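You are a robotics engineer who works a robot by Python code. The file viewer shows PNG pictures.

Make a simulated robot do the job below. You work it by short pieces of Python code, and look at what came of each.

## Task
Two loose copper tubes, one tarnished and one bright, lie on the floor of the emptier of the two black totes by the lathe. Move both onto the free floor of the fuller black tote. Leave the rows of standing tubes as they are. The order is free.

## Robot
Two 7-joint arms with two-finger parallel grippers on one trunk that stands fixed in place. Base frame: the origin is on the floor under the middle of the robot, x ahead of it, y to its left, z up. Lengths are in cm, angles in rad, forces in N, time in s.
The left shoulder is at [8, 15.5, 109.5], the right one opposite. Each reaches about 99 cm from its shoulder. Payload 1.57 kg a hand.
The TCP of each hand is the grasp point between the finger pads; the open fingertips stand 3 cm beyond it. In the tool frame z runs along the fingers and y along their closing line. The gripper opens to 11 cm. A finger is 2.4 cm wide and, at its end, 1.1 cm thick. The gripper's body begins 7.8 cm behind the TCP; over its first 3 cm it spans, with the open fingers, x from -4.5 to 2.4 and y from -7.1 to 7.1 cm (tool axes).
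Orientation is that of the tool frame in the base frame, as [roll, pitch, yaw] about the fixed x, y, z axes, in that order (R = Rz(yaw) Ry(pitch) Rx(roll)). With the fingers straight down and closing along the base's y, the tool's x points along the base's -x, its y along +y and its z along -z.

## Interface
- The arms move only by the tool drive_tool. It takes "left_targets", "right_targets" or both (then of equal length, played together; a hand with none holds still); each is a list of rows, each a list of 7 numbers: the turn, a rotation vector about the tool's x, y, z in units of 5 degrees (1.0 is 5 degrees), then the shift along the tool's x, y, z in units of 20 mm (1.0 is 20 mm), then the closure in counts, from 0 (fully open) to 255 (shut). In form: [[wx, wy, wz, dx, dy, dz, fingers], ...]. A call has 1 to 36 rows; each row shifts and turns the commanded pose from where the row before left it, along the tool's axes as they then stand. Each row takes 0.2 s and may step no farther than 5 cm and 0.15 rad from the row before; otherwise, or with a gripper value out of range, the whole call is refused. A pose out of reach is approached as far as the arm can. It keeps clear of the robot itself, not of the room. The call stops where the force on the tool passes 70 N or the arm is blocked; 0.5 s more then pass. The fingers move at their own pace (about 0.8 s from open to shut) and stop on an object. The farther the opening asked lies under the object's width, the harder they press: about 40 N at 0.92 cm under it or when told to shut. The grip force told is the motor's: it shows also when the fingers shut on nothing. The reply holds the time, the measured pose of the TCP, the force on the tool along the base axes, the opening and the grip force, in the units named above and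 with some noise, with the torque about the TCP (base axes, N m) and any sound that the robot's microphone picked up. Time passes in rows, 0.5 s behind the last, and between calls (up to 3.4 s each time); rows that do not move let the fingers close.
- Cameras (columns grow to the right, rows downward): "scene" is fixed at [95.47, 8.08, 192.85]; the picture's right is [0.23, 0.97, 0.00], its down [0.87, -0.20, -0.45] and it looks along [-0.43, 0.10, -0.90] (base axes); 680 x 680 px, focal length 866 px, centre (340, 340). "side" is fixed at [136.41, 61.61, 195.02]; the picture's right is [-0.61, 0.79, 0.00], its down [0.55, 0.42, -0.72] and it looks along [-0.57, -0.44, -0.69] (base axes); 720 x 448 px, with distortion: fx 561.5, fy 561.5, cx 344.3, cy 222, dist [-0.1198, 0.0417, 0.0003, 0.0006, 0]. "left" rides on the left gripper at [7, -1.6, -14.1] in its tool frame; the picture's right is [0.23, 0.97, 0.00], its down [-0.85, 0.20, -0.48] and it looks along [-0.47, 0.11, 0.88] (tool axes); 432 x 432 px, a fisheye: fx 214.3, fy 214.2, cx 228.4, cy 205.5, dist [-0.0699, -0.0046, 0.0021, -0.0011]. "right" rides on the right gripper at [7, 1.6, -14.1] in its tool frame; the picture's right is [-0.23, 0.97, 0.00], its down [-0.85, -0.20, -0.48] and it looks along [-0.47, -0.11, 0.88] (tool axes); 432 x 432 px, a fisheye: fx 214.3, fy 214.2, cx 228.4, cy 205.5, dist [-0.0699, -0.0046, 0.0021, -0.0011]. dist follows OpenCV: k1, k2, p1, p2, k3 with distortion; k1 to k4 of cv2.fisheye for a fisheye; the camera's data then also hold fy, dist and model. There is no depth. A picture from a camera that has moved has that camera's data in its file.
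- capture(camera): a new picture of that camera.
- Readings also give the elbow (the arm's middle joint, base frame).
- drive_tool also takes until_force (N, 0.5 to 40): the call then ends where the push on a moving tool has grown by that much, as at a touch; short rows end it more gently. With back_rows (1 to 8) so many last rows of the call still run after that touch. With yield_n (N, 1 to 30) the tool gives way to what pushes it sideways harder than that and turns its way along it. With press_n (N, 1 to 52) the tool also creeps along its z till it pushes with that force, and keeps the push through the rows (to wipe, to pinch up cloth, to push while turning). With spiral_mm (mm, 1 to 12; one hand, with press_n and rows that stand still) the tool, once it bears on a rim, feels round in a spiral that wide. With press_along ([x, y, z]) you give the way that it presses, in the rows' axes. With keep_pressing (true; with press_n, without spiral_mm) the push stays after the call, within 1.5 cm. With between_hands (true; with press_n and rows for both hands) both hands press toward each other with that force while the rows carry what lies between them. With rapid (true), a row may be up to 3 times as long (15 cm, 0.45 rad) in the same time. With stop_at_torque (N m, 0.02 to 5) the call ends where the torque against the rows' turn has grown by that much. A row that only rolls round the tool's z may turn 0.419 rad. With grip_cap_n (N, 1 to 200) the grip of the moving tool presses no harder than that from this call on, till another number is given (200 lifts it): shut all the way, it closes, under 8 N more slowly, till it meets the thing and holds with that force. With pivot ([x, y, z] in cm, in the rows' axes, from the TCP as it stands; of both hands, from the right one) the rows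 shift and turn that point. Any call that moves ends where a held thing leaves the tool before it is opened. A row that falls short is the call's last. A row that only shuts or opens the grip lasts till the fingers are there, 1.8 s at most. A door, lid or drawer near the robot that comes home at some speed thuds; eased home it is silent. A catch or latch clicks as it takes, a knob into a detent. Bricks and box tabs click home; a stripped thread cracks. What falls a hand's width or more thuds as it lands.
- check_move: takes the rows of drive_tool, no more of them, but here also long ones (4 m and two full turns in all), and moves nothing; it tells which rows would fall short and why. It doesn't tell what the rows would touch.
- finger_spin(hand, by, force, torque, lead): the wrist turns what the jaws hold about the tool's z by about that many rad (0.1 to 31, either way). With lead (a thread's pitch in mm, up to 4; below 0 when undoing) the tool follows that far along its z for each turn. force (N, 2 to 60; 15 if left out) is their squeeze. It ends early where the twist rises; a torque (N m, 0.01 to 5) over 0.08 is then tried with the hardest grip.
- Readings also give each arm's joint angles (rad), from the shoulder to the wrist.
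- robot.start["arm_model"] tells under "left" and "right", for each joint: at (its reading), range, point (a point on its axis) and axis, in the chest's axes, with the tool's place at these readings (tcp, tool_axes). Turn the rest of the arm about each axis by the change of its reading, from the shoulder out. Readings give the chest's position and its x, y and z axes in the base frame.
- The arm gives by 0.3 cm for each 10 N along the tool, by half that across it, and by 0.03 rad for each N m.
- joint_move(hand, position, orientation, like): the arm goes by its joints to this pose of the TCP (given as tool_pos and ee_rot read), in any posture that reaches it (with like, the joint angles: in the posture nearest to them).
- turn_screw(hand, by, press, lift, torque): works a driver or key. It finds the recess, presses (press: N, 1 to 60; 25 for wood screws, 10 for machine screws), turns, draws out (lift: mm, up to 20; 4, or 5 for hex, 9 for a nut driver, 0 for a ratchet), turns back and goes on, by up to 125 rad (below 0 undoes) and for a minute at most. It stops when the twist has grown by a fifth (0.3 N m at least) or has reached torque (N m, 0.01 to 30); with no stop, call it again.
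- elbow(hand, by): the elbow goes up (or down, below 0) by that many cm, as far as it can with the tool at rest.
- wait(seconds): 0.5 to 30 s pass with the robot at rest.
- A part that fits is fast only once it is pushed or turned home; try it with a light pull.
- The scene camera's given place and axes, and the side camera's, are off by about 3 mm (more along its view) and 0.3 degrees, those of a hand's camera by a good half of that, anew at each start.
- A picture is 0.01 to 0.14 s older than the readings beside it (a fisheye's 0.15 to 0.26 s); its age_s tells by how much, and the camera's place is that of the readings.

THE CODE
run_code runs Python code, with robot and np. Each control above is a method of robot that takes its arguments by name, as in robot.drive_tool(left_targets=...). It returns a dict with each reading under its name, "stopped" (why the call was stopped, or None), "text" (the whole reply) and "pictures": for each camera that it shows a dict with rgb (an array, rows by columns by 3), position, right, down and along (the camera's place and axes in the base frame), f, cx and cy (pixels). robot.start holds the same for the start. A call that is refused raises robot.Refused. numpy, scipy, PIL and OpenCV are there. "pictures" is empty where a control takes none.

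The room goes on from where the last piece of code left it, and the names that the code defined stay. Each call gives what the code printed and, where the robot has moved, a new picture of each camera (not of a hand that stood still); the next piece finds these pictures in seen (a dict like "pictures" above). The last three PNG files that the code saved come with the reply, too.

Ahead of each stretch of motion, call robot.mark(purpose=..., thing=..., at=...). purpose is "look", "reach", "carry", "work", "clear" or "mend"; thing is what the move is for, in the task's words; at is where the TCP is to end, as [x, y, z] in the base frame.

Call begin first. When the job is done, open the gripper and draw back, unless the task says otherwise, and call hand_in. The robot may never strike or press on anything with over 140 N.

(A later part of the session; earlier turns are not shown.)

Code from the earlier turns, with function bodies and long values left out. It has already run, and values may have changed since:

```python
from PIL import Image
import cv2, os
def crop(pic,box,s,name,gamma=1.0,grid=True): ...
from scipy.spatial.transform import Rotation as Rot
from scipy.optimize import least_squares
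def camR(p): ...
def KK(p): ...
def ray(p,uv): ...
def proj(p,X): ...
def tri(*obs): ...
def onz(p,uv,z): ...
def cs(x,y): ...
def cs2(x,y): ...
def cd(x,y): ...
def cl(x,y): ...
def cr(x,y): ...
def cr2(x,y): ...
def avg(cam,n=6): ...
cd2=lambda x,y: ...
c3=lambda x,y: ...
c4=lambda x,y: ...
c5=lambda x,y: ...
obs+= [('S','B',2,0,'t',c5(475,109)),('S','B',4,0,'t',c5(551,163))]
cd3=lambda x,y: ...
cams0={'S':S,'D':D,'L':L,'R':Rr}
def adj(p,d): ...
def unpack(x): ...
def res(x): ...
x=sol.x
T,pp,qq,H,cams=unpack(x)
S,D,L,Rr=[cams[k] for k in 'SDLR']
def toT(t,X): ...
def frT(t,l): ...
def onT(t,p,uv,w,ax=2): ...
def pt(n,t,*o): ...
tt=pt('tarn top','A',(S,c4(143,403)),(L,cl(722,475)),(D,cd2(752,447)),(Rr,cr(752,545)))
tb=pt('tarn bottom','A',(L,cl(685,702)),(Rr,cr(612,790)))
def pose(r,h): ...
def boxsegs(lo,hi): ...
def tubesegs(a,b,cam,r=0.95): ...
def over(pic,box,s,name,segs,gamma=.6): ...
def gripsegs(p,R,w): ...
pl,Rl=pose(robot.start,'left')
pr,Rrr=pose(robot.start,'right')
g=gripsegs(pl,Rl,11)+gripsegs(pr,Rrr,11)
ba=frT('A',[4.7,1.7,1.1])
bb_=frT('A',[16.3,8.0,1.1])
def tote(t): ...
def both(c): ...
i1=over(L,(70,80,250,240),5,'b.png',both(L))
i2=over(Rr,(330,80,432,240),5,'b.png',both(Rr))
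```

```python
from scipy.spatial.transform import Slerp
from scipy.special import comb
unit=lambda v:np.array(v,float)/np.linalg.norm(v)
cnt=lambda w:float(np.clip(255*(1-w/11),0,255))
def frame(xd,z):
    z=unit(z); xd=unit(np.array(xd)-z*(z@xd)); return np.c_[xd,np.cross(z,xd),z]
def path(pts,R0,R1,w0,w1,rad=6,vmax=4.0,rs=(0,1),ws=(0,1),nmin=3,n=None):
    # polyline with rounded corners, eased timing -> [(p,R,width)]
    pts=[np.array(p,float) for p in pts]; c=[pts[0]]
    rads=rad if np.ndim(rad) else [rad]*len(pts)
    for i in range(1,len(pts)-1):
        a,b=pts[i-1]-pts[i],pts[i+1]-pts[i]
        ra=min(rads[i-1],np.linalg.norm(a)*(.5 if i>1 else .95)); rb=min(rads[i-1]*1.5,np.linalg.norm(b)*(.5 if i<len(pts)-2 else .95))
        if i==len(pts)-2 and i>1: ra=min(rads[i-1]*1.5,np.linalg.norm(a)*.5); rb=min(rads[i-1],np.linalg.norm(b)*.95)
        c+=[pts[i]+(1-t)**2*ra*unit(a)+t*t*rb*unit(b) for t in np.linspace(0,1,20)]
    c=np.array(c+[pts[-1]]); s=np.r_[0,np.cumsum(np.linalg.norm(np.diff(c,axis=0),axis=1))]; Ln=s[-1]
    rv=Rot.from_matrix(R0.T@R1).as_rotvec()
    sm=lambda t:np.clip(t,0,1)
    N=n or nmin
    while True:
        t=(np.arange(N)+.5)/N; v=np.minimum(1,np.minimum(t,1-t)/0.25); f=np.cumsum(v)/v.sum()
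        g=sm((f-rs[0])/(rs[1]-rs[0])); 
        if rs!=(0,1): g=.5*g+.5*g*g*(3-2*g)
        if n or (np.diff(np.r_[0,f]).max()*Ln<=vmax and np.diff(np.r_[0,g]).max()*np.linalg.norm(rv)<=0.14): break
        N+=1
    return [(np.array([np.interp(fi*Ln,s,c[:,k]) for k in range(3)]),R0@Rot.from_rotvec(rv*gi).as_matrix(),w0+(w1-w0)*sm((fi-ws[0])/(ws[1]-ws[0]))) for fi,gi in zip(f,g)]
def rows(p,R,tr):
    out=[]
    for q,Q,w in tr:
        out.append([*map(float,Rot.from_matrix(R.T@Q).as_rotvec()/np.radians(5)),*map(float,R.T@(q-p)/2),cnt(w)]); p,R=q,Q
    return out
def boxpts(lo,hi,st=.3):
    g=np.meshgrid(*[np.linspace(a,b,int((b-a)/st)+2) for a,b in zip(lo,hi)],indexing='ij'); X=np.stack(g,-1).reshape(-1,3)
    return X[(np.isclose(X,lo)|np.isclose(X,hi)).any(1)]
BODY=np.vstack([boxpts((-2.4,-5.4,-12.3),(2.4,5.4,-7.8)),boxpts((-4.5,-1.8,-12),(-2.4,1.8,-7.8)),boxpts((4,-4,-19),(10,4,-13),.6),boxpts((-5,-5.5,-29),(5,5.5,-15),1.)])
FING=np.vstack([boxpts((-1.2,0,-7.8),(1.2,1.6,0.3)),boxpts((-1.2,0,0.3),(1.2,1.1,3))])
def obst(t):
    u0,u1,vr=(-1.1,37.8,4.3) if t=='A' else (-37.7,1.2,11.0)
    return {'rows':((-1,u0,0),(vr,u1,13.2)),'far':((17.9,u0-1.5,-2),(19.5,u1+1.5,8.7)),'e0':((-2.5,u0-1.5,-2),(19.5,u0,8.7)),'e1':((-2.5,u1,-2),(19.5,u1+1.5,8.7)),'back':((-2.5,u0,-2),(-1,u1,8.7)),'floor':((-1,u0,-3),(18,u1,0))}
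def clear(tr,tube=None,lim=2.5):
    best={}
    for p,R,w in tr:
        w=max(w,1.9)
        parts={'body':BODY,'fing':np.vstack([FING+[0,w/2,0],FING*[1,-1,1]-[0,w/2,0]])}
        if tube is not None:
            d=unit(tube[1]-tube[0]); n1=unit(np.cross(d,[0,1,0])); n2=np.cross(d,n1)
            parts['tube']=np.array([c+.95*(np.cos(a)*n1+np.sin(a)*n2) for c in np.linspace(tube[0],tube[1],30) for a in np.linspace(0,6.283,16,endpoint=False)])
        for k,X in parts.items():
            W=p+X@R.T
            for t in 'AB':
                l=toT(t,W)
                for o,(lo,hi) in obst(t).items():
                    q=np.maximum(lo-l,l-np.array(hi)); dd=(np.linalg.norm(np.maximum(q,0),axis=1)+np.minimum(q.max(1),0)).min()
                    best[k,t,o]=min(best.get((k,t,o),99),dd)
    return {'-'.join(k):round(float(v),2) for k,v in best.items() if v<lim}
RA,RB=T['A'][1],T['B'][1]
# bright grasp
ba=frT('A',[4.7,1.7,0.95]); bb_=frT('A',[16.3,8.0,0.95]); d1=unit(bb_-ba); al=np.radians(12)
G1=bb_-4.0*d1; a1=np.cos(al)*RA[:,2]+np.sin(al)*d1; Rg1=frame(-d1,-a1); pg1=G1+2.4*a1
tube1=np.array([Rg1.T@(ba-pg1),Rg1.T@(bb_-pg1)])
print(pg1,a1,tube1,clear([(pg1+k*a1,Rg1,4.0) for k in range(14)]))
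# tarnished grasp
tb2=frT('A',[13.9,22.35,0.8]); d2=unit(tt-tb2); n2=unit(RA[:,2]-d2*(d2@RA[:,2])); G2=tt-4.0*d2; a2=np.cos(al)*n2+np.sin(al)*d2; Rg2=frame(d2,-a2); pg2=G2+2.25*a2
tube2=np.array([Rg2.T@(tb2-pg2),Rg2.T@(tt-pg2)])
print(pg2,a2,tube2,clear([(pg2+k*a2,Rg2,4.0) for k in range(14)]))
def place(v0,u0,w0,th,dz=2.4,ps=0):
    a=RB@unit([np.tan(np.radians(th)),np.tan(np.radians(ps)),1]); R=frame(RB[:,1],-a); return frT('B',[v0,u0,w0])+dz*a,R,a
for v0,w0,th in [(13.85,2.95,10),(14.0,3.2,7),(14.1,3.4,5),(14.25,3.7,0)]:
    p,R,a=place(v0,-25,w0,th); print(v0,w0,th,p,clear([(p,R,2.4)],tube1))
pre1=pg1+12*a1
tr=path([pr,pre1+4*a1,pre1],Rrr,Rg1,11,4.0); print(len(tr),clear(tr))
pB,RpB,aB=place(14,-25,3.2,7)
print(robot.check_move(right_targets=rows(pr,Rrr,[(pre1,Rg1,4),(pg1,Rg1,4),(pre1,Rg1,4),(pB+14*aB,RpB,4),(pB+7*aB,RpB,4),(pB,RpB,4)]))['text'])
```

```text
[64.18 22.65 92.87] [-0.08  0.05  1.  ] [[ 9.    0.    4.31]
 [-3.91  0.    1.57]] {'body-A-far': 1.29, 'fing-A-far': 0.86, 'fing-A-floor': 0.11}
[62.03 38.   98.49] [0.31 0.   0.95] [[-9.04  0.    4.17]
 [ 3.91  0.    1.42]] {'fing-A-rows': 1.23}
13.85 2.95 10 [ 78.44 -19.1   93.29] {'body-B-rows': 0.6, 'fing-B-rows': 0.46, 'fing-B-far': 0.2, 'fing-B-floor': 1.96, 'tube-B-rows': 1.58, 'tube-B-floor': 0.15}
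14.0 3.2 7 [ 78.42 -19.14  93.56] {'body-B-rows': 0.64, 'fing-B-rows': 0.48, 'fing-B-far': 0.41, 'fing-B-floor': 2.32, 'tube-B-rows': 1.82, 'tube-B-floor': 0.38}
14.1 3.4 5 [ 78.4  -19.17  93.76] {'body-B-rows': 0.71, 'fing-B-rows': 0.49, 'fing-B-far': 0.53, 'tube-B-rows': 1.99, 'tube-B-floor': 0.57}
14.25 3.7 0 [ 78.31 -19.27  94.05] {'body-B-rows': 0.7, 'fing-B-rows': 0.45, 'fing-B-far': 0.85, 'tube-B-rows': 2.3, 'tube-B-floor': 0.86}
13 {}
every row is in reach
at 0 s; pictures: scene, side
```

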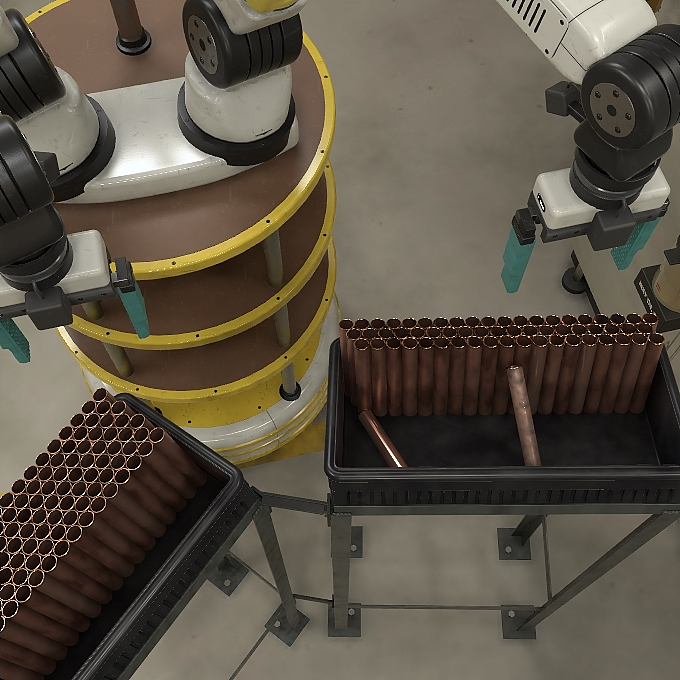

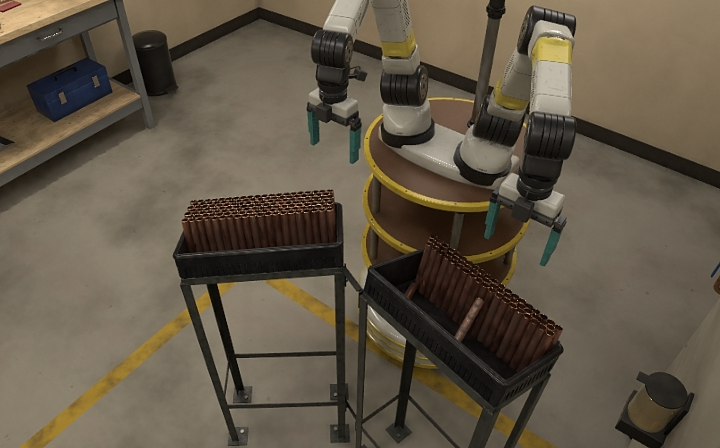

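```python
cur={'left':(pl,Rl,11.),'right':(pr,Rrr,11.)}
last=None
def go(h,tr,**kw):
    global last
    p,R,w=cur[h]
    last=r=robot.drive_tool(**{h+'_targets':rows(p,R,tr)},**kw)
    q,Q=pose(r,h)
    print('stopped',r['stopped'],'| pos',q,'err',q-tr[-1][0],'rot err',np.degrees(Rot.from_matrix(tr[-1][1].T@Q).as_rotvec()),'F',r[h+'_contact_force'],'w',r[h+'_width'],'gf',r[h+'_gripper_force'],'t',r['time'])
    print(r[h+'_joint angles'],r[h+'_elbow'],[l for l in r['text'].split('\n') if not l.startswith(('left_','right_','chest','time'))])
    cur[h]=tr[-1] if r['stopped'] is None else (q,Q,tr[-1][2])
    return r
pre1=pg1+9*a1
tr=path([pr,pre1+7*a1,pre1],Rrr,Rg1,11,4.0,rad=8,rs=(0,.9),ws=(.1,.8)); print(len(tr),clear(tr))
robot.mark(purpose='reach',thing='bright copper tube',at=pg1.round(1).tolist())
r=go('right',tr)
```

```text
14 {'fing-A-far': 1.09}
stopped None | pos [ 63.34  23.12 101.86] err [-0.15  0.01  0.03] rot err [-0.09  0.16 -0.24] F [0.7, -0.3, -0.4] w 3.91 gf 0.0 t 4.0
[-0.623, 0.944, 0.093, 1.021, -0.298, 1.265, 0.536] [35.54, 1.14, 132.21] ["right joints allow a turn about the tool's z of: [2.793, -3.84]"]
at 4 s; pictures: scene, right, side
```

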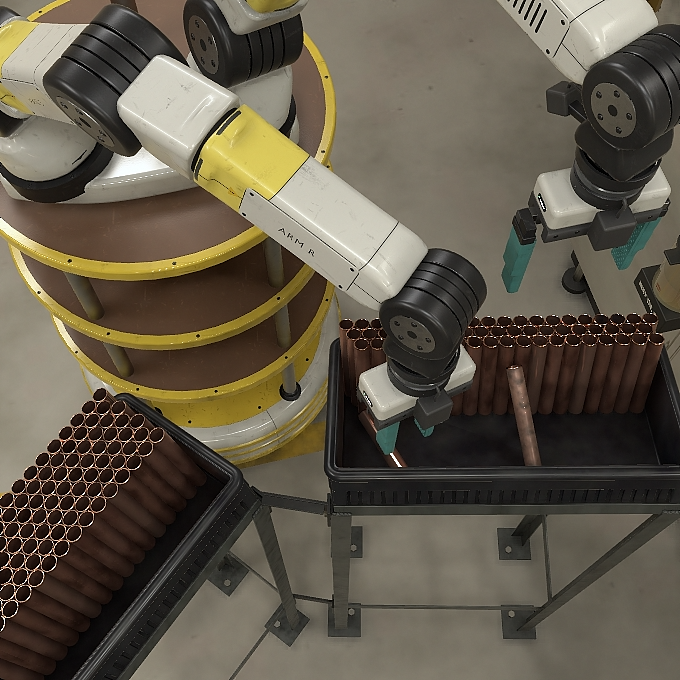

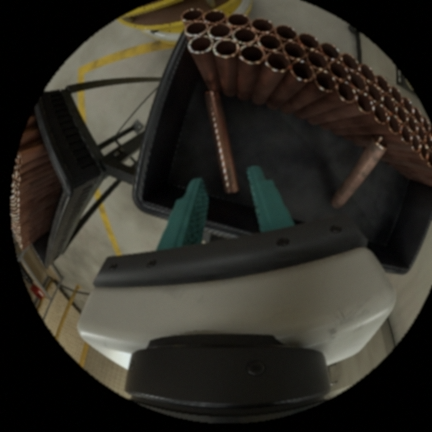

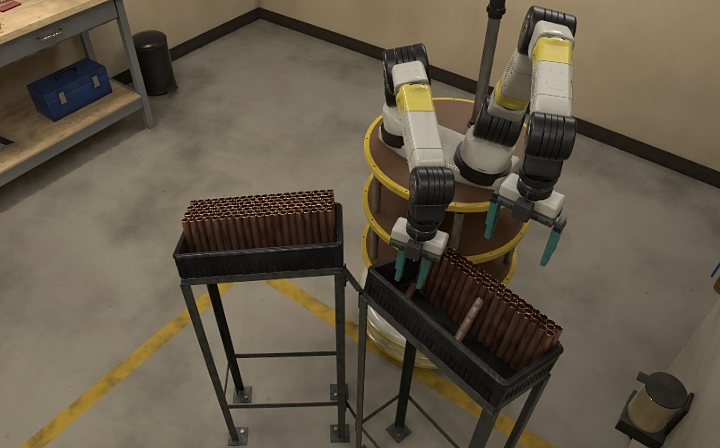

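```python
dS,dD=x[15:21],x[21:27]
R2=avg('right'); S2=adj(avg('scene'),dS); D2=adj(avg('side'),dD)
p2,Q2=pose(last,'right')
def tops(t,rowsl):
    s=[]
    for r_,ii in rowsl:
        for i in ii:
            c=[frT(t,[r_*qq+.95*np.cos(a),i*pp+.95*np.sin(a),H]) for a in np.linspace(0,6.283,9)]; s+=list(zip(c[:-1],c[1:]))
    return s
def fsegs(p,R,w):
    s=boxsegs((-1.2,w/2,0.3),(1.2,w/2+1.1,3))+boxsegs((-1.2,-w/2-1.1,0.3),(1.2,-w/2,3))
    return [(p+R@a,p+R@b) for a,b in s]
over(R2,(120,0,432,260),4.5,'a.png',tubesegs(ba,bb_,R2)+tubesegs(tt,tb2,R2)+tote('A')+tops('A',[(2,range(1,20,2))])+fsegs(p2,Q2,3.91))
crop(R2,(120,0,432,260),4.5,'b.png',.6)
i1=over(S2,(350,340,490,480),5,'c.png',fsegs(p2,Q2,3.91)); i2=over(D2,(385,220,455,290),10,'c.png',fsegs(p2,Q2,3.91)); Image.fromarray(np.hstack([i1,i2])).save('c.png')
print(R2['position'],Q2.T@(R2['position']-p2))
```

```text
[ 55.32  23.72 115.38] [  6.83   1.58 -14.08]
at 4 s; pictures: a.png, b.png, c.png
```

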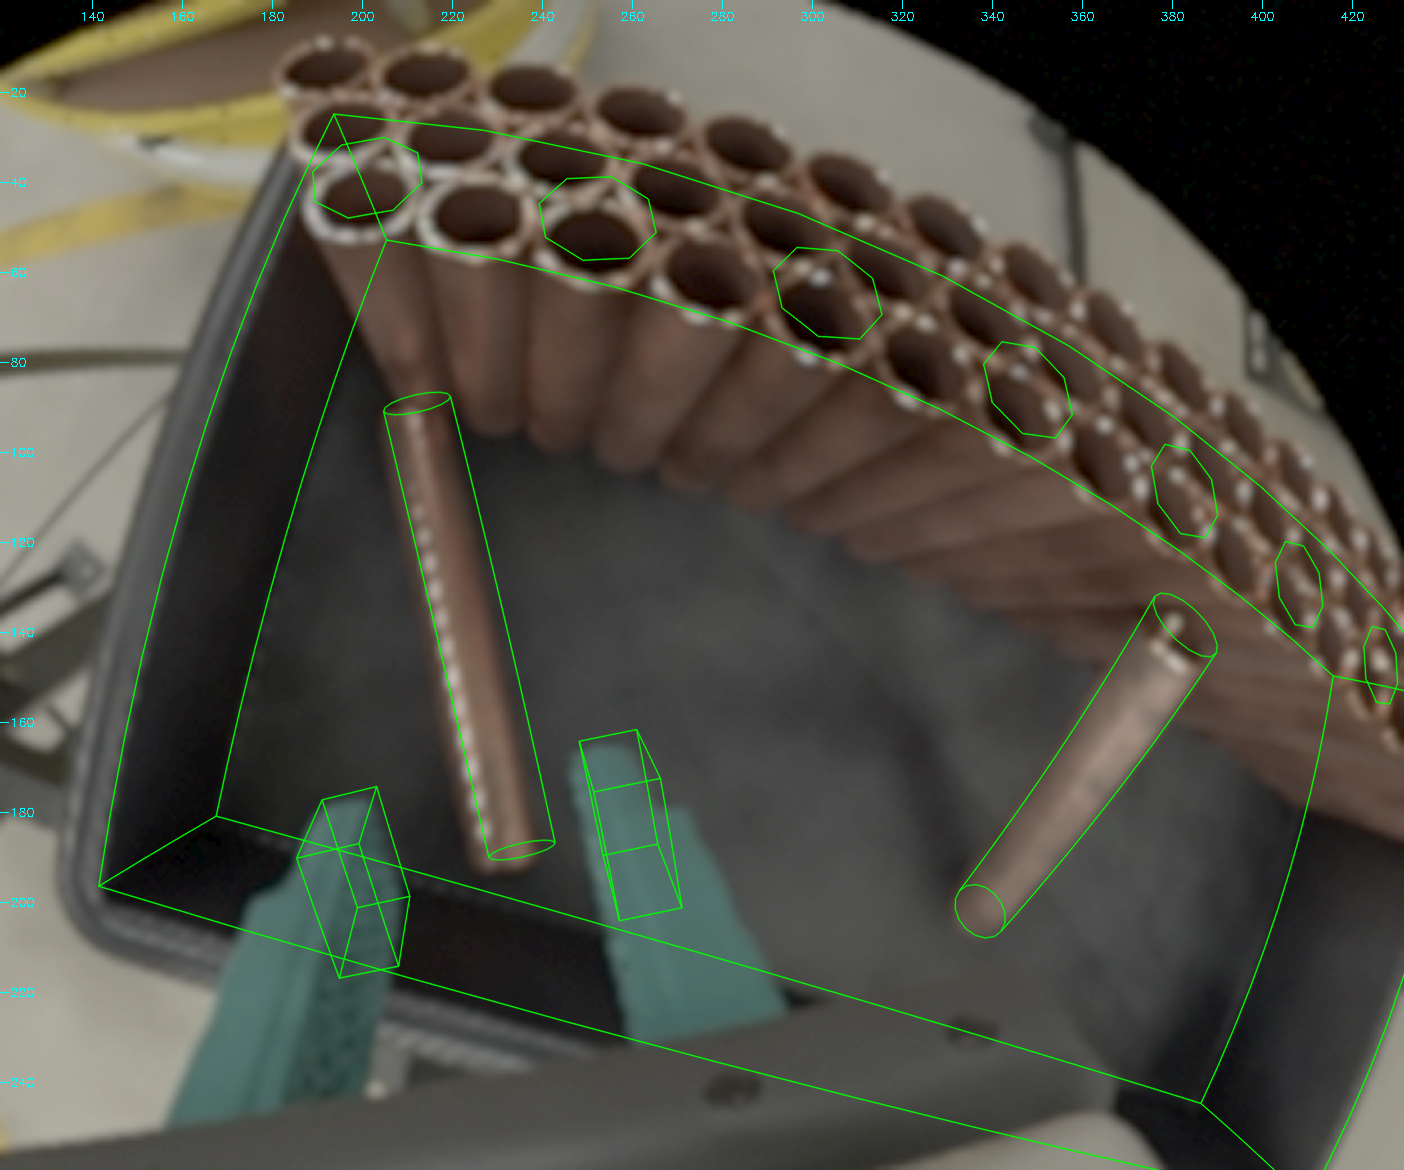

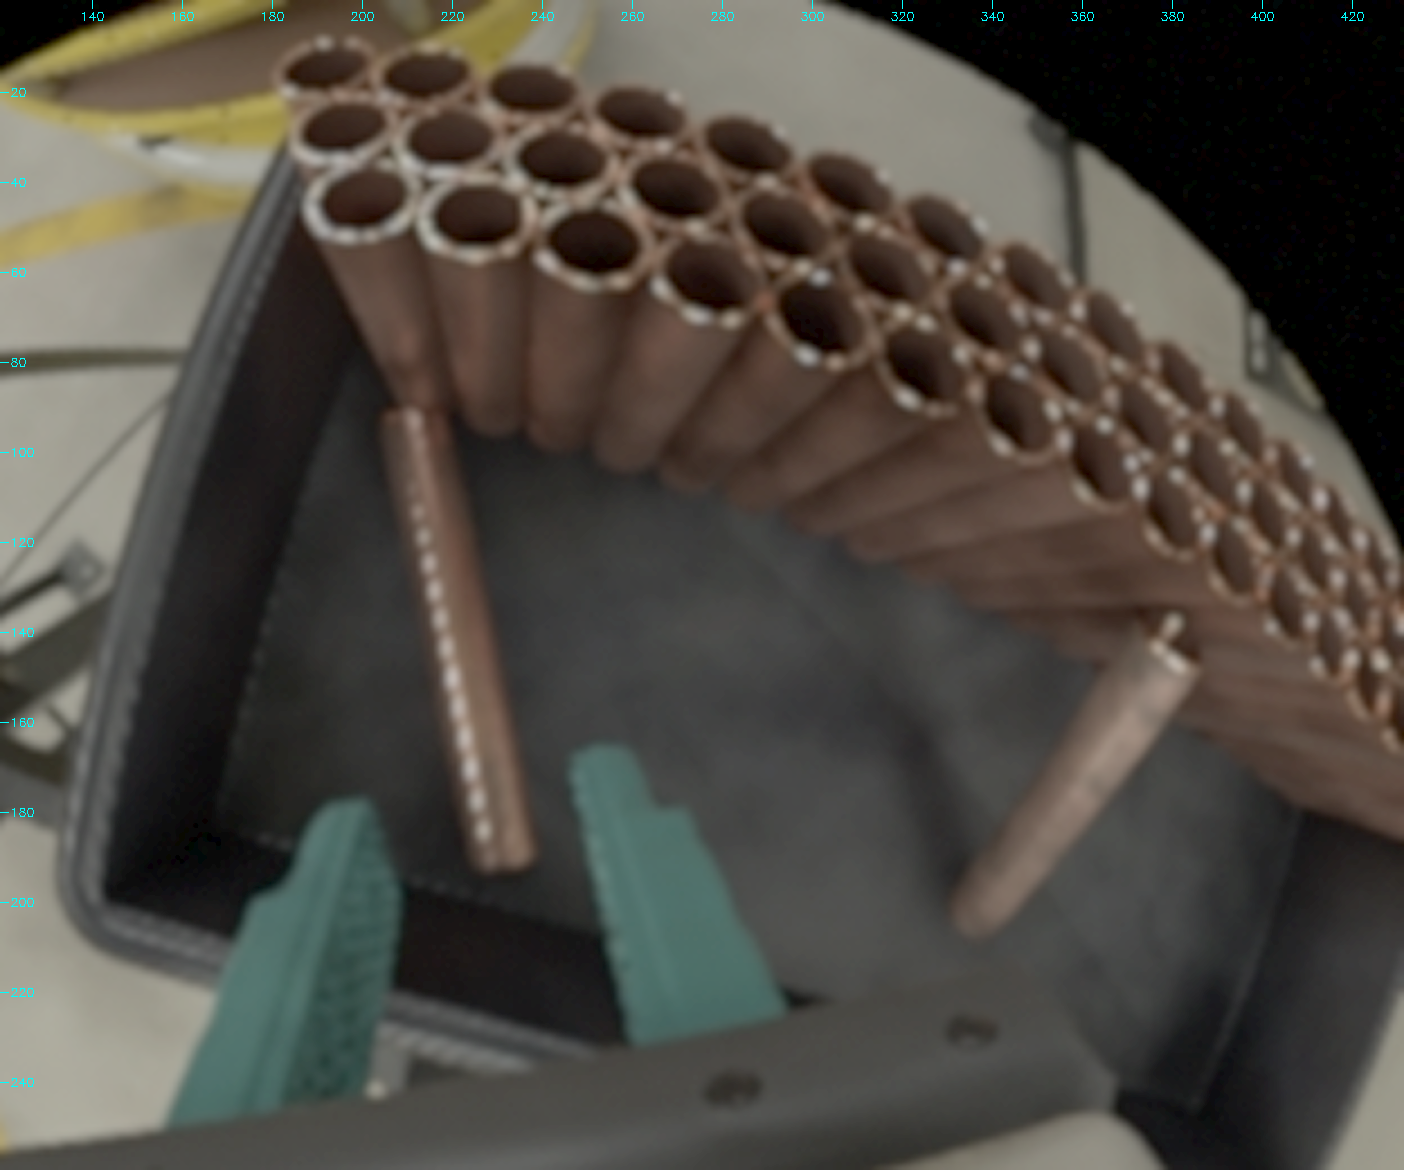

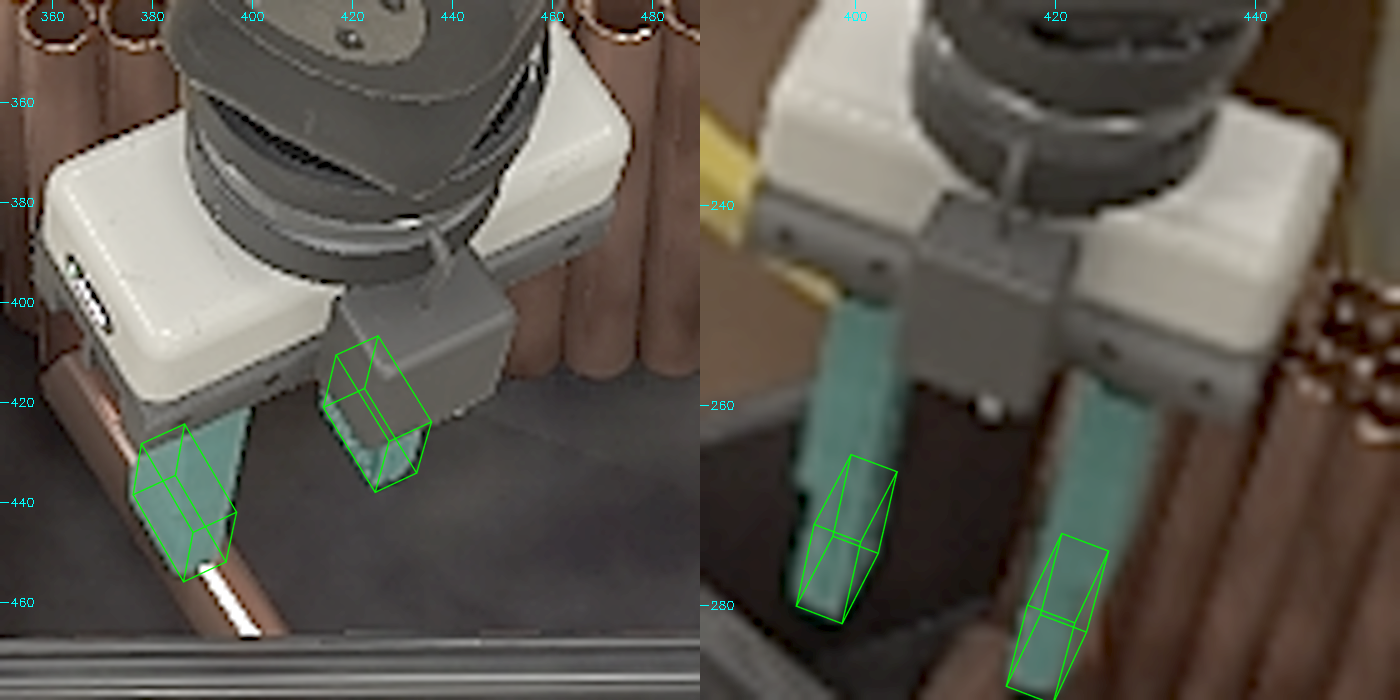

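```python
c6=lambda x,y:(120+x/4.5-.5,y/4.5-.5)
for i,q in enumerate([(360,205),(476,220),(593,244),(709,278),(820,320),(925,365),(1020,413),(1102,463),(1174,515),(1235,562),(1288,607)]): obs.append(('R2','A',2,i+1,'t',c6(*q)))
for i,q in enumerate([(324,68),(427,74),(532,89),(641,113),(747,145),(849,184),(945,228),(1034,276),(1113,325)]): obs.append(('R2','A',0,i,'t',c6(*q)))
for i,q in [(2,(488,437)),(3,(553,453)),(4,(618,472)),(5,(682,491)),(6,(745,511))]: obs.append(('R2','A',2,i,'b',c6(*q)))
cams0['R2']=R2
def adj2(p,d):
    M=camR(p).T; return adj(p,np.r_[M@d[:3],M@d[3:]])
fix=[('R2',p2+Q2@[1.15,1.955,2.95],c6(570,748),1.2),('R2',p2+Q2@[1.15,-1.955,2.95],c6(370,795),1.2),
     ('S',p2+Q2@[-1.1,-2.5,2.9],(350+203/5-.5,340+568/5-.5),1.0),('S',p2+Q2@[-1.1,2.5,2.9],(350+395/5-.5,340+479/5-.5),1.0),
     ('D',p2+Q2@[-1.1,-2.5,2.9],(385+119/10-.5,220+609/10-.5),.7),('D',p2+Q2@[-1.1,2.5,2.9],(385+331/10-.5,220+686/10-.5),.7),
     ('S',pl+Rl@[-1.1,-6.05,2.9],(490+130/6-.5,150+858/6-.5),1.2),('S',pr+Rrr@[-1.1,6.05,2.9],(868/6-.5,210+766/6-.5),1.2)]
def unpack(x):
    T={'A':(x[0:3],Rot.from_euler('xyz',x[3:6]).as_matrix()),'B':(x[6:9],Rot.from_euler('xyz',x[9:12]).as_matrix())}
    cams={k:adj2(c,x[15+6*'SDLR'.index(k[0]):][:6]) for k,c in cams0.items()}
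    return T,x[12],x[13],x[14],cams
def res2(x):
    cams=unpack(x)[4]
    return np.r_[res(x),np.concatenate([(proj(cams[c],X)[0]-uv)/s for c,X,uv,s in fix])]
def refit():
    global x,T,pp,qq,H,cams,RA,RB
    x=least_squares(res2,x).x; T,pp,qq,H,cams=unpack(x); RA,RB=T['A'][1],T['B'][1]
    print(x[:3],np.degrees(x[3:6]),x[6:9],np.degrees(x[9:12]),x[12:15]); print(x[15:].reshape(4,6)*[1,1,1,57.3,57.3,57.3]); r=res2(x); print(np.sqrt((r**2).mean()),np.abs(r).max(),r[-2*len(fix):])
refit()
S,D,L,Rr,R2c=[cams[k] for k in ('S','D','L','R','R2')]
for n,p,q in [('S',S,c3(295,645)),('S',S,c3(503,968)),('L',L,cl(361,340)),('L',L,cl(361,540)),('R',Rr,cr(345,828)),('R',Rr,cr(295,650)),('D',D,cd2(315,425)),('R2',R2c,c6(415,420)),('R2',R2c,c6(503,860))]:
    print(n,onT('A',p,q,0.95))
pt('far','A',(R2c,c6(503,860)),(Rr,cr(345,828)))
pt('near','A',(R2c,c6(415,418)),(S,c3(299,651)))
pt('tarn top','A',(S,c4(143,403)),(L,cl(722,475)),(D,cd2(752,447)),(Rr,cr(752,545)),(R2c,c6(1172,640)))
pt('tarn bot','A',(L,cl(685,695)),(Rr,cr(614,786)),(R2c,c6(975,913)))
```

```text
[51.56 19.81 86.23] [  3.81 -16.35 -15.16] [52.32 -7.66 86.55] [  3.78 -14.33  39.09] [ 1.92  1.68 12.95]
[[-0.22 -0.19  0.32 -0.08  0.11  0.22]
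 [-0.07 -0.13  0.01 -0.   -0.11  0.01]
 [-0.02  0.16  0.27 -0.09 -0.1   0.15]
 [ 0.09 -0.03 -0.52  0.04  0.14  0.03]]
0.7056587879393059 3.4558895761573223 [ 0.    0.59  0.5   0.07 -0.71 -0.62 -1.02 -0.82  0.14 -0.05 -0.06  0.31  0.66 -0.09 -0.66 -0.15]
S [4.32 1.79 0.95]
S [12.7   6.11  0.95]
L [5.75 2.36 0.95]
L [13.58  6.44  0.95]
R [16.04  8.12  0.95]
R [10.89  5.36  0.95]
D [9.09 4.1  0.95]
R2 [4.58 1.82 0.95]
R2 [16.07  7.62  0.95]
far [67.7  23.18 92.78] [15.95  7.59  1.64] [[-0.0, 0.1], [-0.0, -0.1]]
near [55.92 20.48 88.64] [4.55 1.86 1.05] [[0.2, 0.1], [-0.2, -0.1]]
tarn top [58.   38.07 98.49] [ 4.83 20.02 10.04] [[-0.1, -0.2], [-0.4, 0.7], [0.1, 0.1], [-0.1, -0.2], [0.2, -0.5]]
tarn bot [69.1  37.95 92.37] [13.42 22.21  0.98] [[-0.0, -0.2], [-0.1, -0.1], [0.2, 0.6]]
at 4 s; pictures: none, as the robot has not moved
```

```python
ba=np.array([55.92,20.48,88.6]); bb_=frT('A',onT('A',R2c,c6(503,860),1.15)+[0,.08,0]); d1=unit(bb_-ba); print(bb_,np.linalg.norm(bb_-ba))
n1=unit(RA[:,2]-d1*(d1@RA[:,2]))
G1=bb_-3.9*d1; a1=np.cos(al)*n1+np.sin(al)*d1; Rg1=frame(-d1,-a1); pg1=G1+2.4*a1
print(pg1,a1,clear([(pg1+k*a1,Rg1,4.0) for k in range(9)]))
p0,R0,w0=cur['right']
tr=[]
hs=list(np.arange(8.5,0.9,-0.5))+[0.7,0.45,0.25,0.1,-0.05,-0.2,-0.35,-0.5]
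off=p0-(pg1+9*a1); sl=Slerp([0,1],Rot.from_matrix([R0,Rg1]))
for h in hs:
    f=min(1,(9-h)/3); tr.append((pg1+h*a1+(1-f)*off,sl(f).as_matrix(),4.0))
r=go('right',tr,until_force=3)
print((np.array(r['right_tool_pos'])-pg1)@Rg1)
```

```text
[67.94 23.24 92.34] 12.887598683527125
[64.07 22.53 93.59] [-0.1   0.05  0.99] {'body-A-far': 1.52, 'fing-A-far': 1.24, 'fing-A-floor': 0.28}
stopped None | pos [64.02 22.42 93.19] err [-0.1  -0.08  0.09] rot err [-0.29  0.09  0.11] F [-0.7, -0.9, -0.6] w 3.91 gf 0.1 t 9.2
[-0.611, 1.009, 0.059, 1.145, -0.318, 1.056, 0.595] [36.87, 1.66, 130.21] ["right joints allow a turn about the tool's z of: [2.967, -3.84]"]
[ 0.1  -0.07  0.4 ]
at 9 s; pictures: scene, right, side
```

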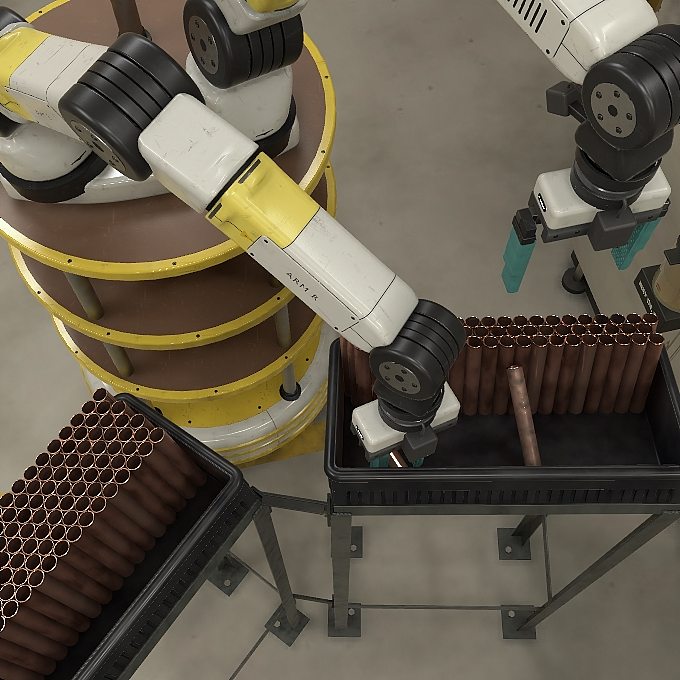

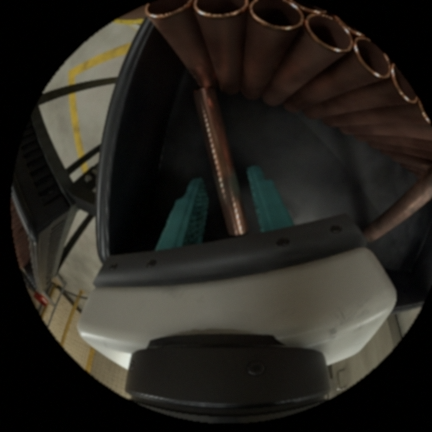

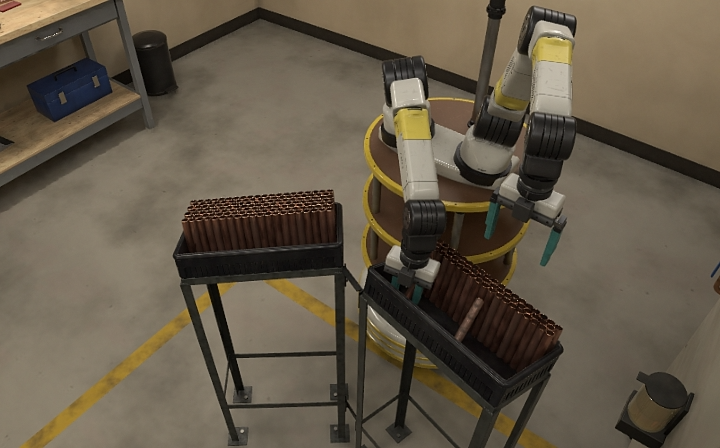

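```python
R3=avg('right'); p3,Q3=pose(last,'right')
R3c=adj2(R3,x[33:39])
crop(R3,(150,60,330,260),6,'a.png',.5)
over(R3c,(80,0,432,290),4,'b.png',tubesegs(ba,bb_,R3c)+tote('A')+tops('A',[(2,range(1,12,2))])+fsegs(p3,Q3,3.91),.5)
crop(R3,(80,0,432,290),4,'c.png',.5)
```

```text
at 9 s; pictures: a.png, b.png, c.png
```

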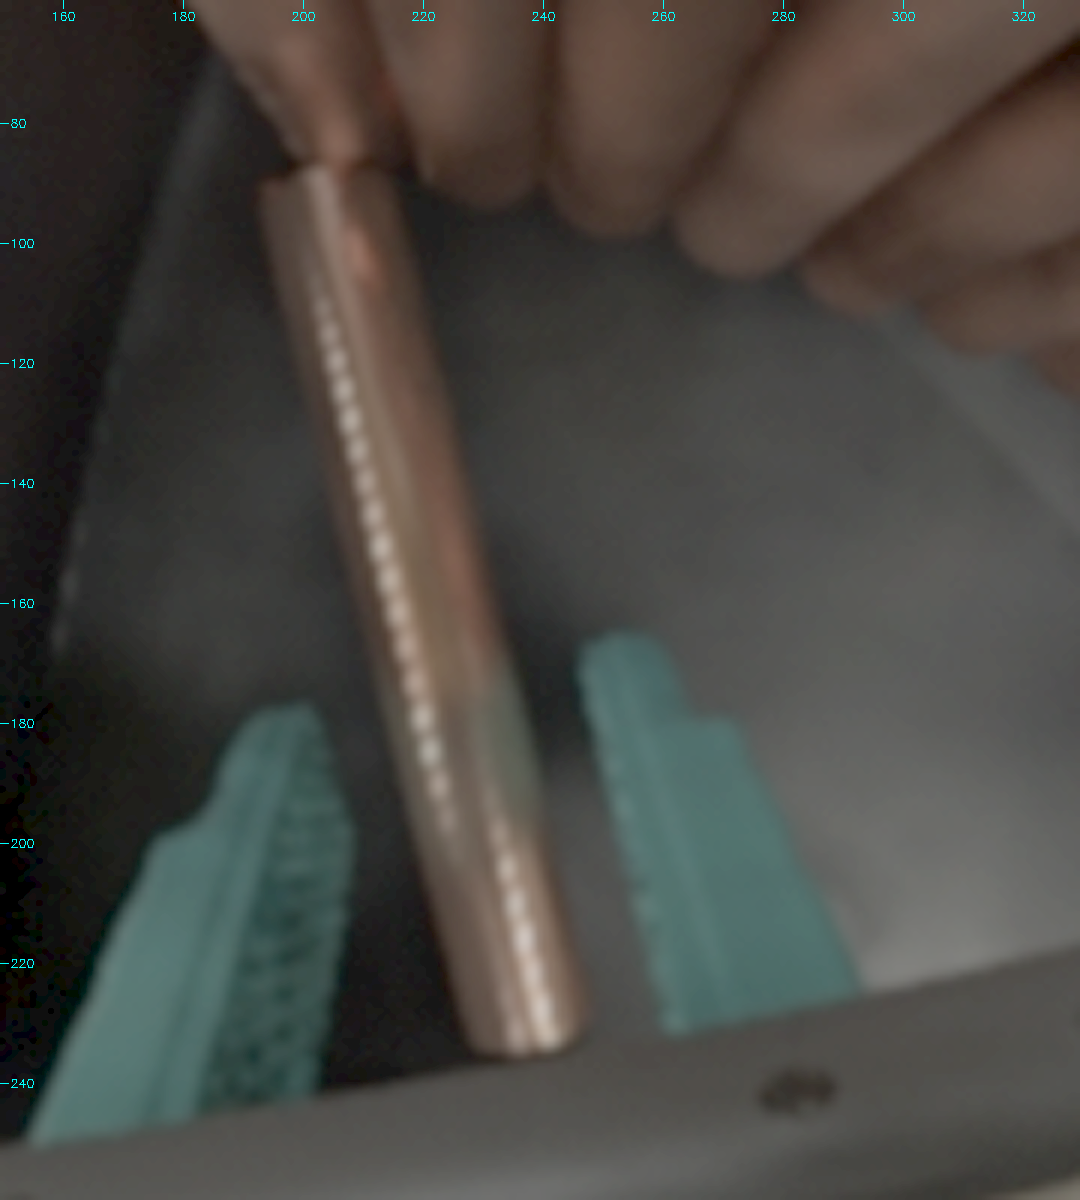

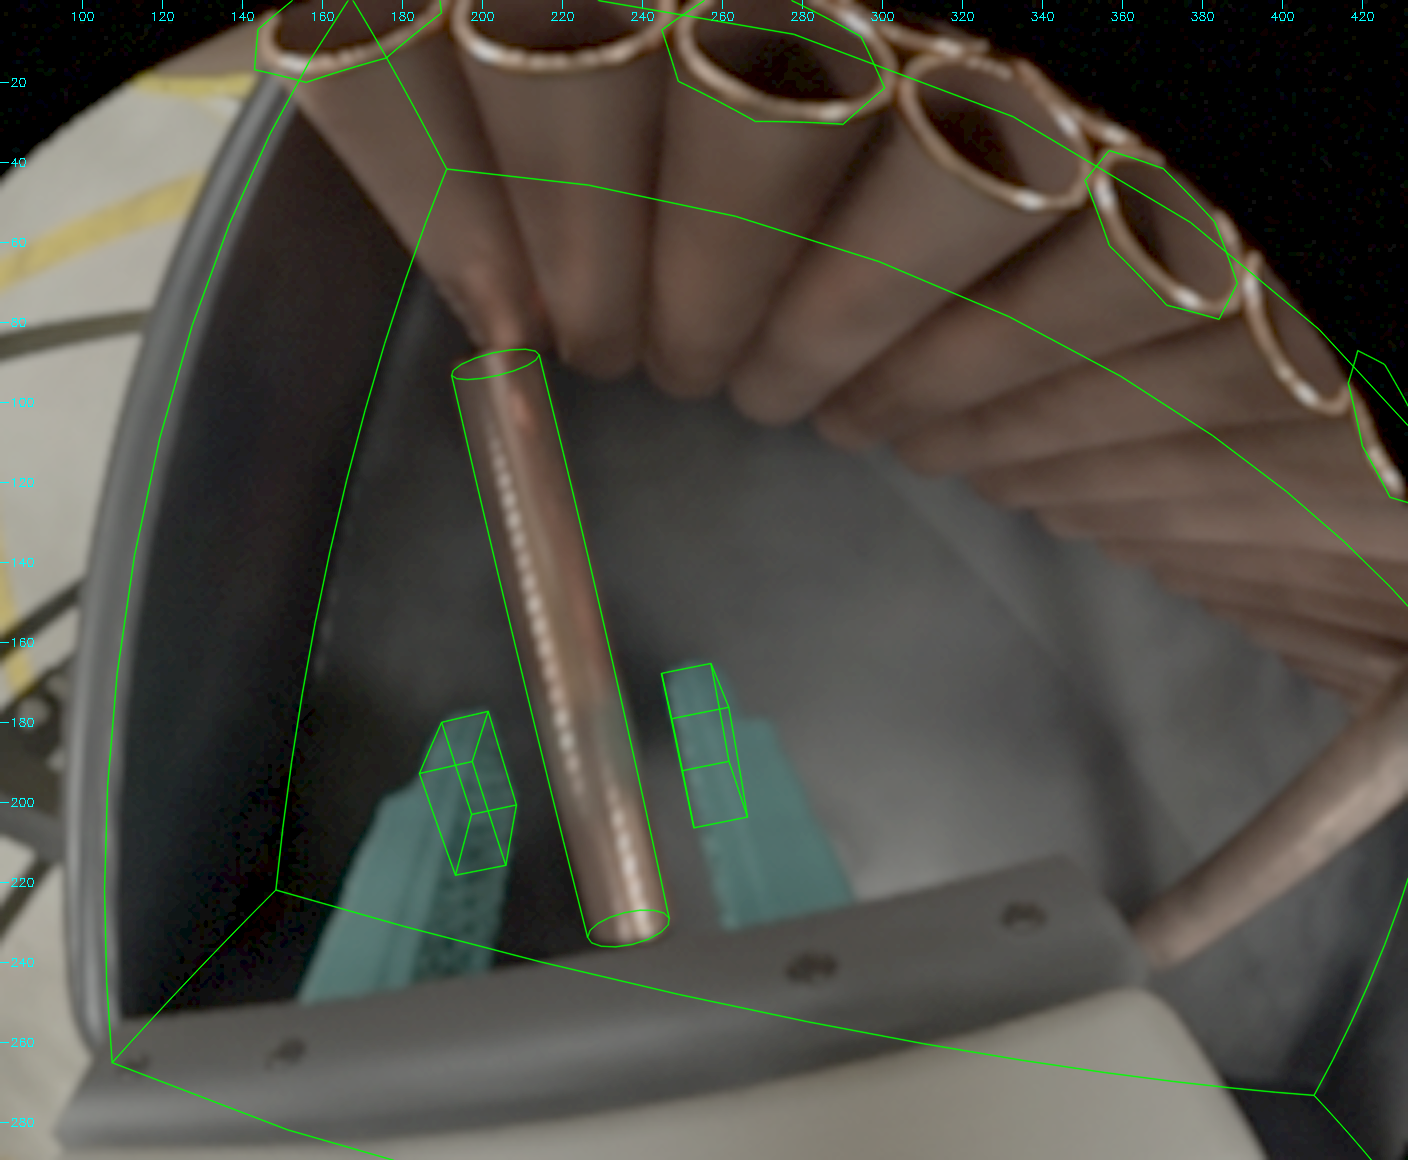

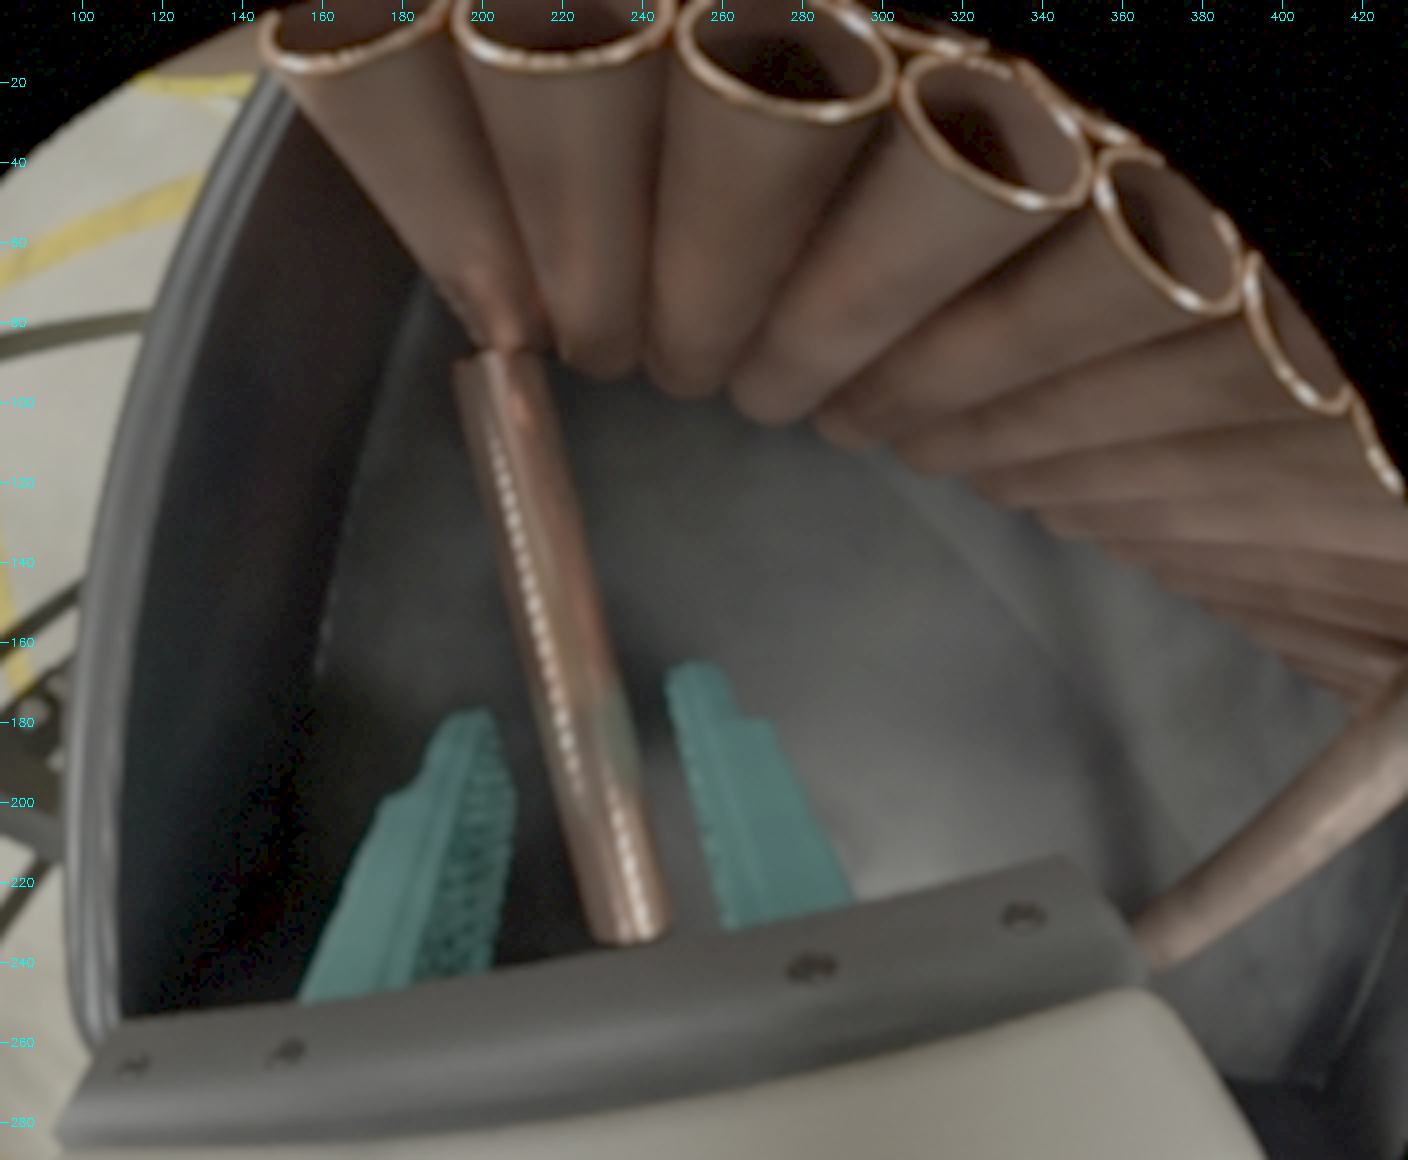

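```python
p0,R0,w0=cur['right']
r=go('right',[(p0,R0,0.)])
p4,Q4=pose(r,'right')
tube1=np.array([Q4.T@(ba-p4),Q4.T@(bb_-p4)]); tube1[:,1]=0; print(tube1)
pB,RpB,aB=place(14.05,-25.0,3.5,6,dz=2.05)
preB=pB+10*aB
up=p0+RA@[0.9,0,16]
tr=path([p0,up,pB+16*aB,preB],R0,RpB,0,0,rad=[6,5],rs=(.22,.85),vmax=3.8); print(len(tr),up,preB)
for k,t_ in enumerate(tr): print(k,t_[0],clear([t_],tube1))
```

```text
stopped None | pos [64.04 22.45 93.3 ] err [-0.08 -0.05  0.2 ] rot err [-0.3   0.14 -0.01] F [0.1, 0.0, 0.1] w 1.81 gf 39.9 t 9.9
[-0.611, 1.012, 0.059, 1.138, -0.318, 1.059, 0.593] [36.54, 1.8, 129.94] ["right joints allow a turn about the tool's z of: [2.967, -3.84]"]
[[ 8.71  0.    4.  ]
 [-3.89  0.    1.29]]
23 [ 60.33  22.43 108.67] [ 77.55 -20.62 103.72]
0 [64.04 22.5  93.41] {'body-A-far': 1.35, 'fing-A-far': 1.75, 'fing-A-floor': 0.11, 'tube-A-rows': -0.14, 'tube-A-far': 1.39, 'tube-A-e0': 2.12, 'tube-A-floor': 0.14}
1 [63.81 22.5  94.34] {'body-A-far': 2.31, 'fing-A-far': 1.87, 'fing-A-floor': 1.07, 'tube-A-rows': -0.09, 'tube-A-far': 1.34, 'tube-A-e0': 2.12, 'tube-A-floor': 1.1}
2 [63.44 22.49 95.89] {'fing-A-far': 2.06, 'tube-A-rows': 0.0, 'tube-A-far': 1.25, 'tube-A-e0': 2.12}
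3 [62.91 22.48 98.07] {'fing-A-far': 2.33, 'tube-A-rows': 0.13, 'tube-A-far': 1.12, 'tube-A-e0': 2.12}
4 [ 62.23  22.47 100.87] {'tube-A-rows': 0.29, 'tube-A-far': 0.99, 'tube-A-e0': 2.12}
5 [ 61.46  22.29 104.28] {'tube-A-rows': 0.58}
6 [ 61.5   20.32 107.26] {'tube-A-rows': 2.35}
7 [ 62.45  17.04 108.55] {}
8 [ 63.71  13.61 108.86] {}
9 [ 65.02  10.17 108.94] {}
10 [ 66.34   6.74 109.02] {}
11 [ 67.65   3.3  109.09] {}
12 [ 68.96  -0.13 109.17] {}
13 [ 70.28  -3.57 109.24] {}
14 [ 71.59  -7.   109.32] {}
15 [ 72.91 -10.44 109.4 ] {}
16 [ 74.22 -13.87 109.47] {}
17 [ 75.5  -17.14 109.31] {}
18 [ 76.57 -19.59 108.32] {}
19 [ 77.23 -20.72 106.55] {}
20 [ 77.45 -20.79 104.98] {'fing-B-rows': 2.24}
21 [ 77.53 -20.66 104.03] {'fing-B-rows': 1.99}
22 [ 77.55 -20.62 103.72] {'fing-B-rows': 1.96}
at 10 s; pictures: scene, right, side
```

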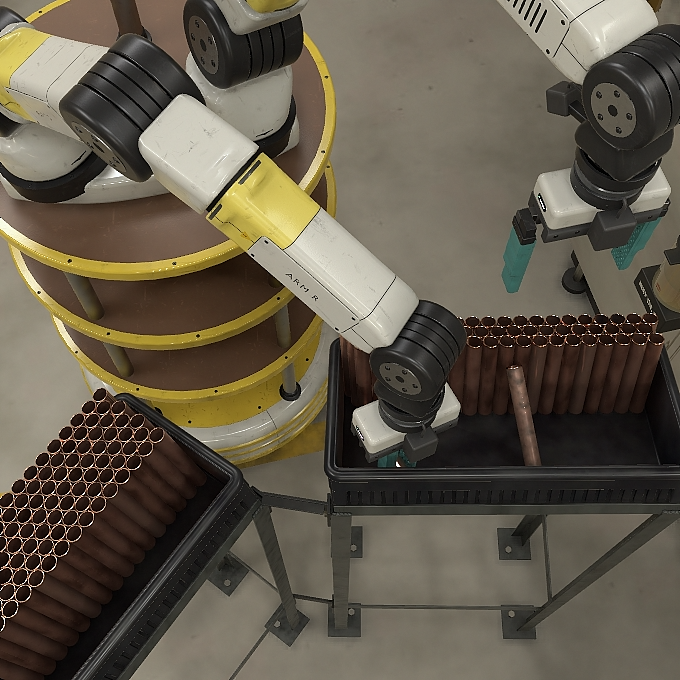

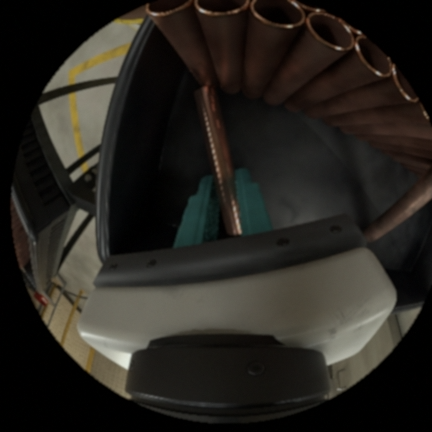

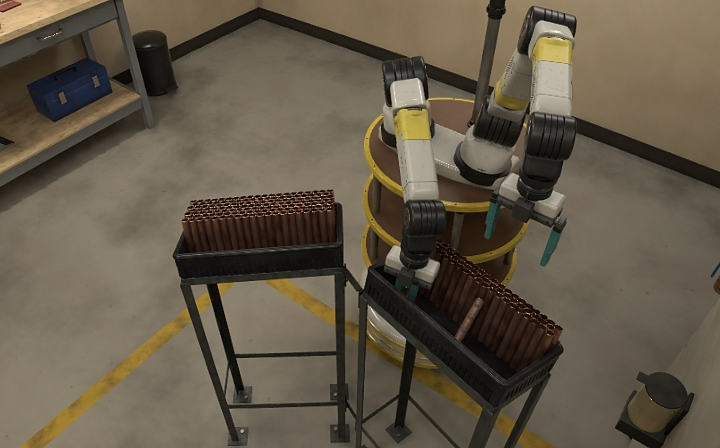

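```python
for k,o in enumerate([.25,.5,.52,.42,.28,.15]): tr[k]=(tr[k][0]+o*RA[:,0],tr[k][1],0.)
print(robot.check_move(right_targets=rows(p0,R0,tr))['text'])
robot.mark(purpose='carry',thing='bright copper tube',at=pB.round(1).tolist())
r=go('right',tr)
R4=avg('right'); p5,Q5=pose(r,'right'); R4c=adj2(R4,x[33:39]); S4=adj2(avg('scene'),x[15:21]); D4=adj2(avg('side'),x[21:27])
ta,tb_=p5+tube1@Q5.T
over(R4c,(80,0,400,290),4,'a.png',tubesegs(ta,tb_,R4c)+tote('B')+tops('B',[(6,range(0,-20,-2))])+fsegs(p5,Q5,1.81),.5)
crop(R4,(80,0,400,290),4,'b.png',.5)
i1=over(S4,(0,500,180,680),4,'c.png',fsegs(p5,Q5,1.81)+tubesegs(ta,tb_,S4)); i2=over(D4,(190,160,280,250),8,'c.png',fsegs(p5,Q5,1.81)+tubesegs(ta,tb_,D4)); Image.fromarray(np.hstack([i1,i2])).save('c.png')
```

```text
every row is in reach
stopped None | pos [ 77.57 -20.7  103.65] err [ 0.02 -0.08 -0.07] rot err [ 0.02 -0.09 -0.11] F [-0.9, -0.2, -0.4] w 1.81 gf 39.9 t 15.6
[0.035, 0.878, -0.115, 0.881, 0.084, 1.311, 0.745] [40.66, -20.4, 131.05] ["right joints allow a turn about the tool's z of: [2.443, -4.014]"]
at 16 s; pictures: scene, right, side, a.png, b.png, c.png
```

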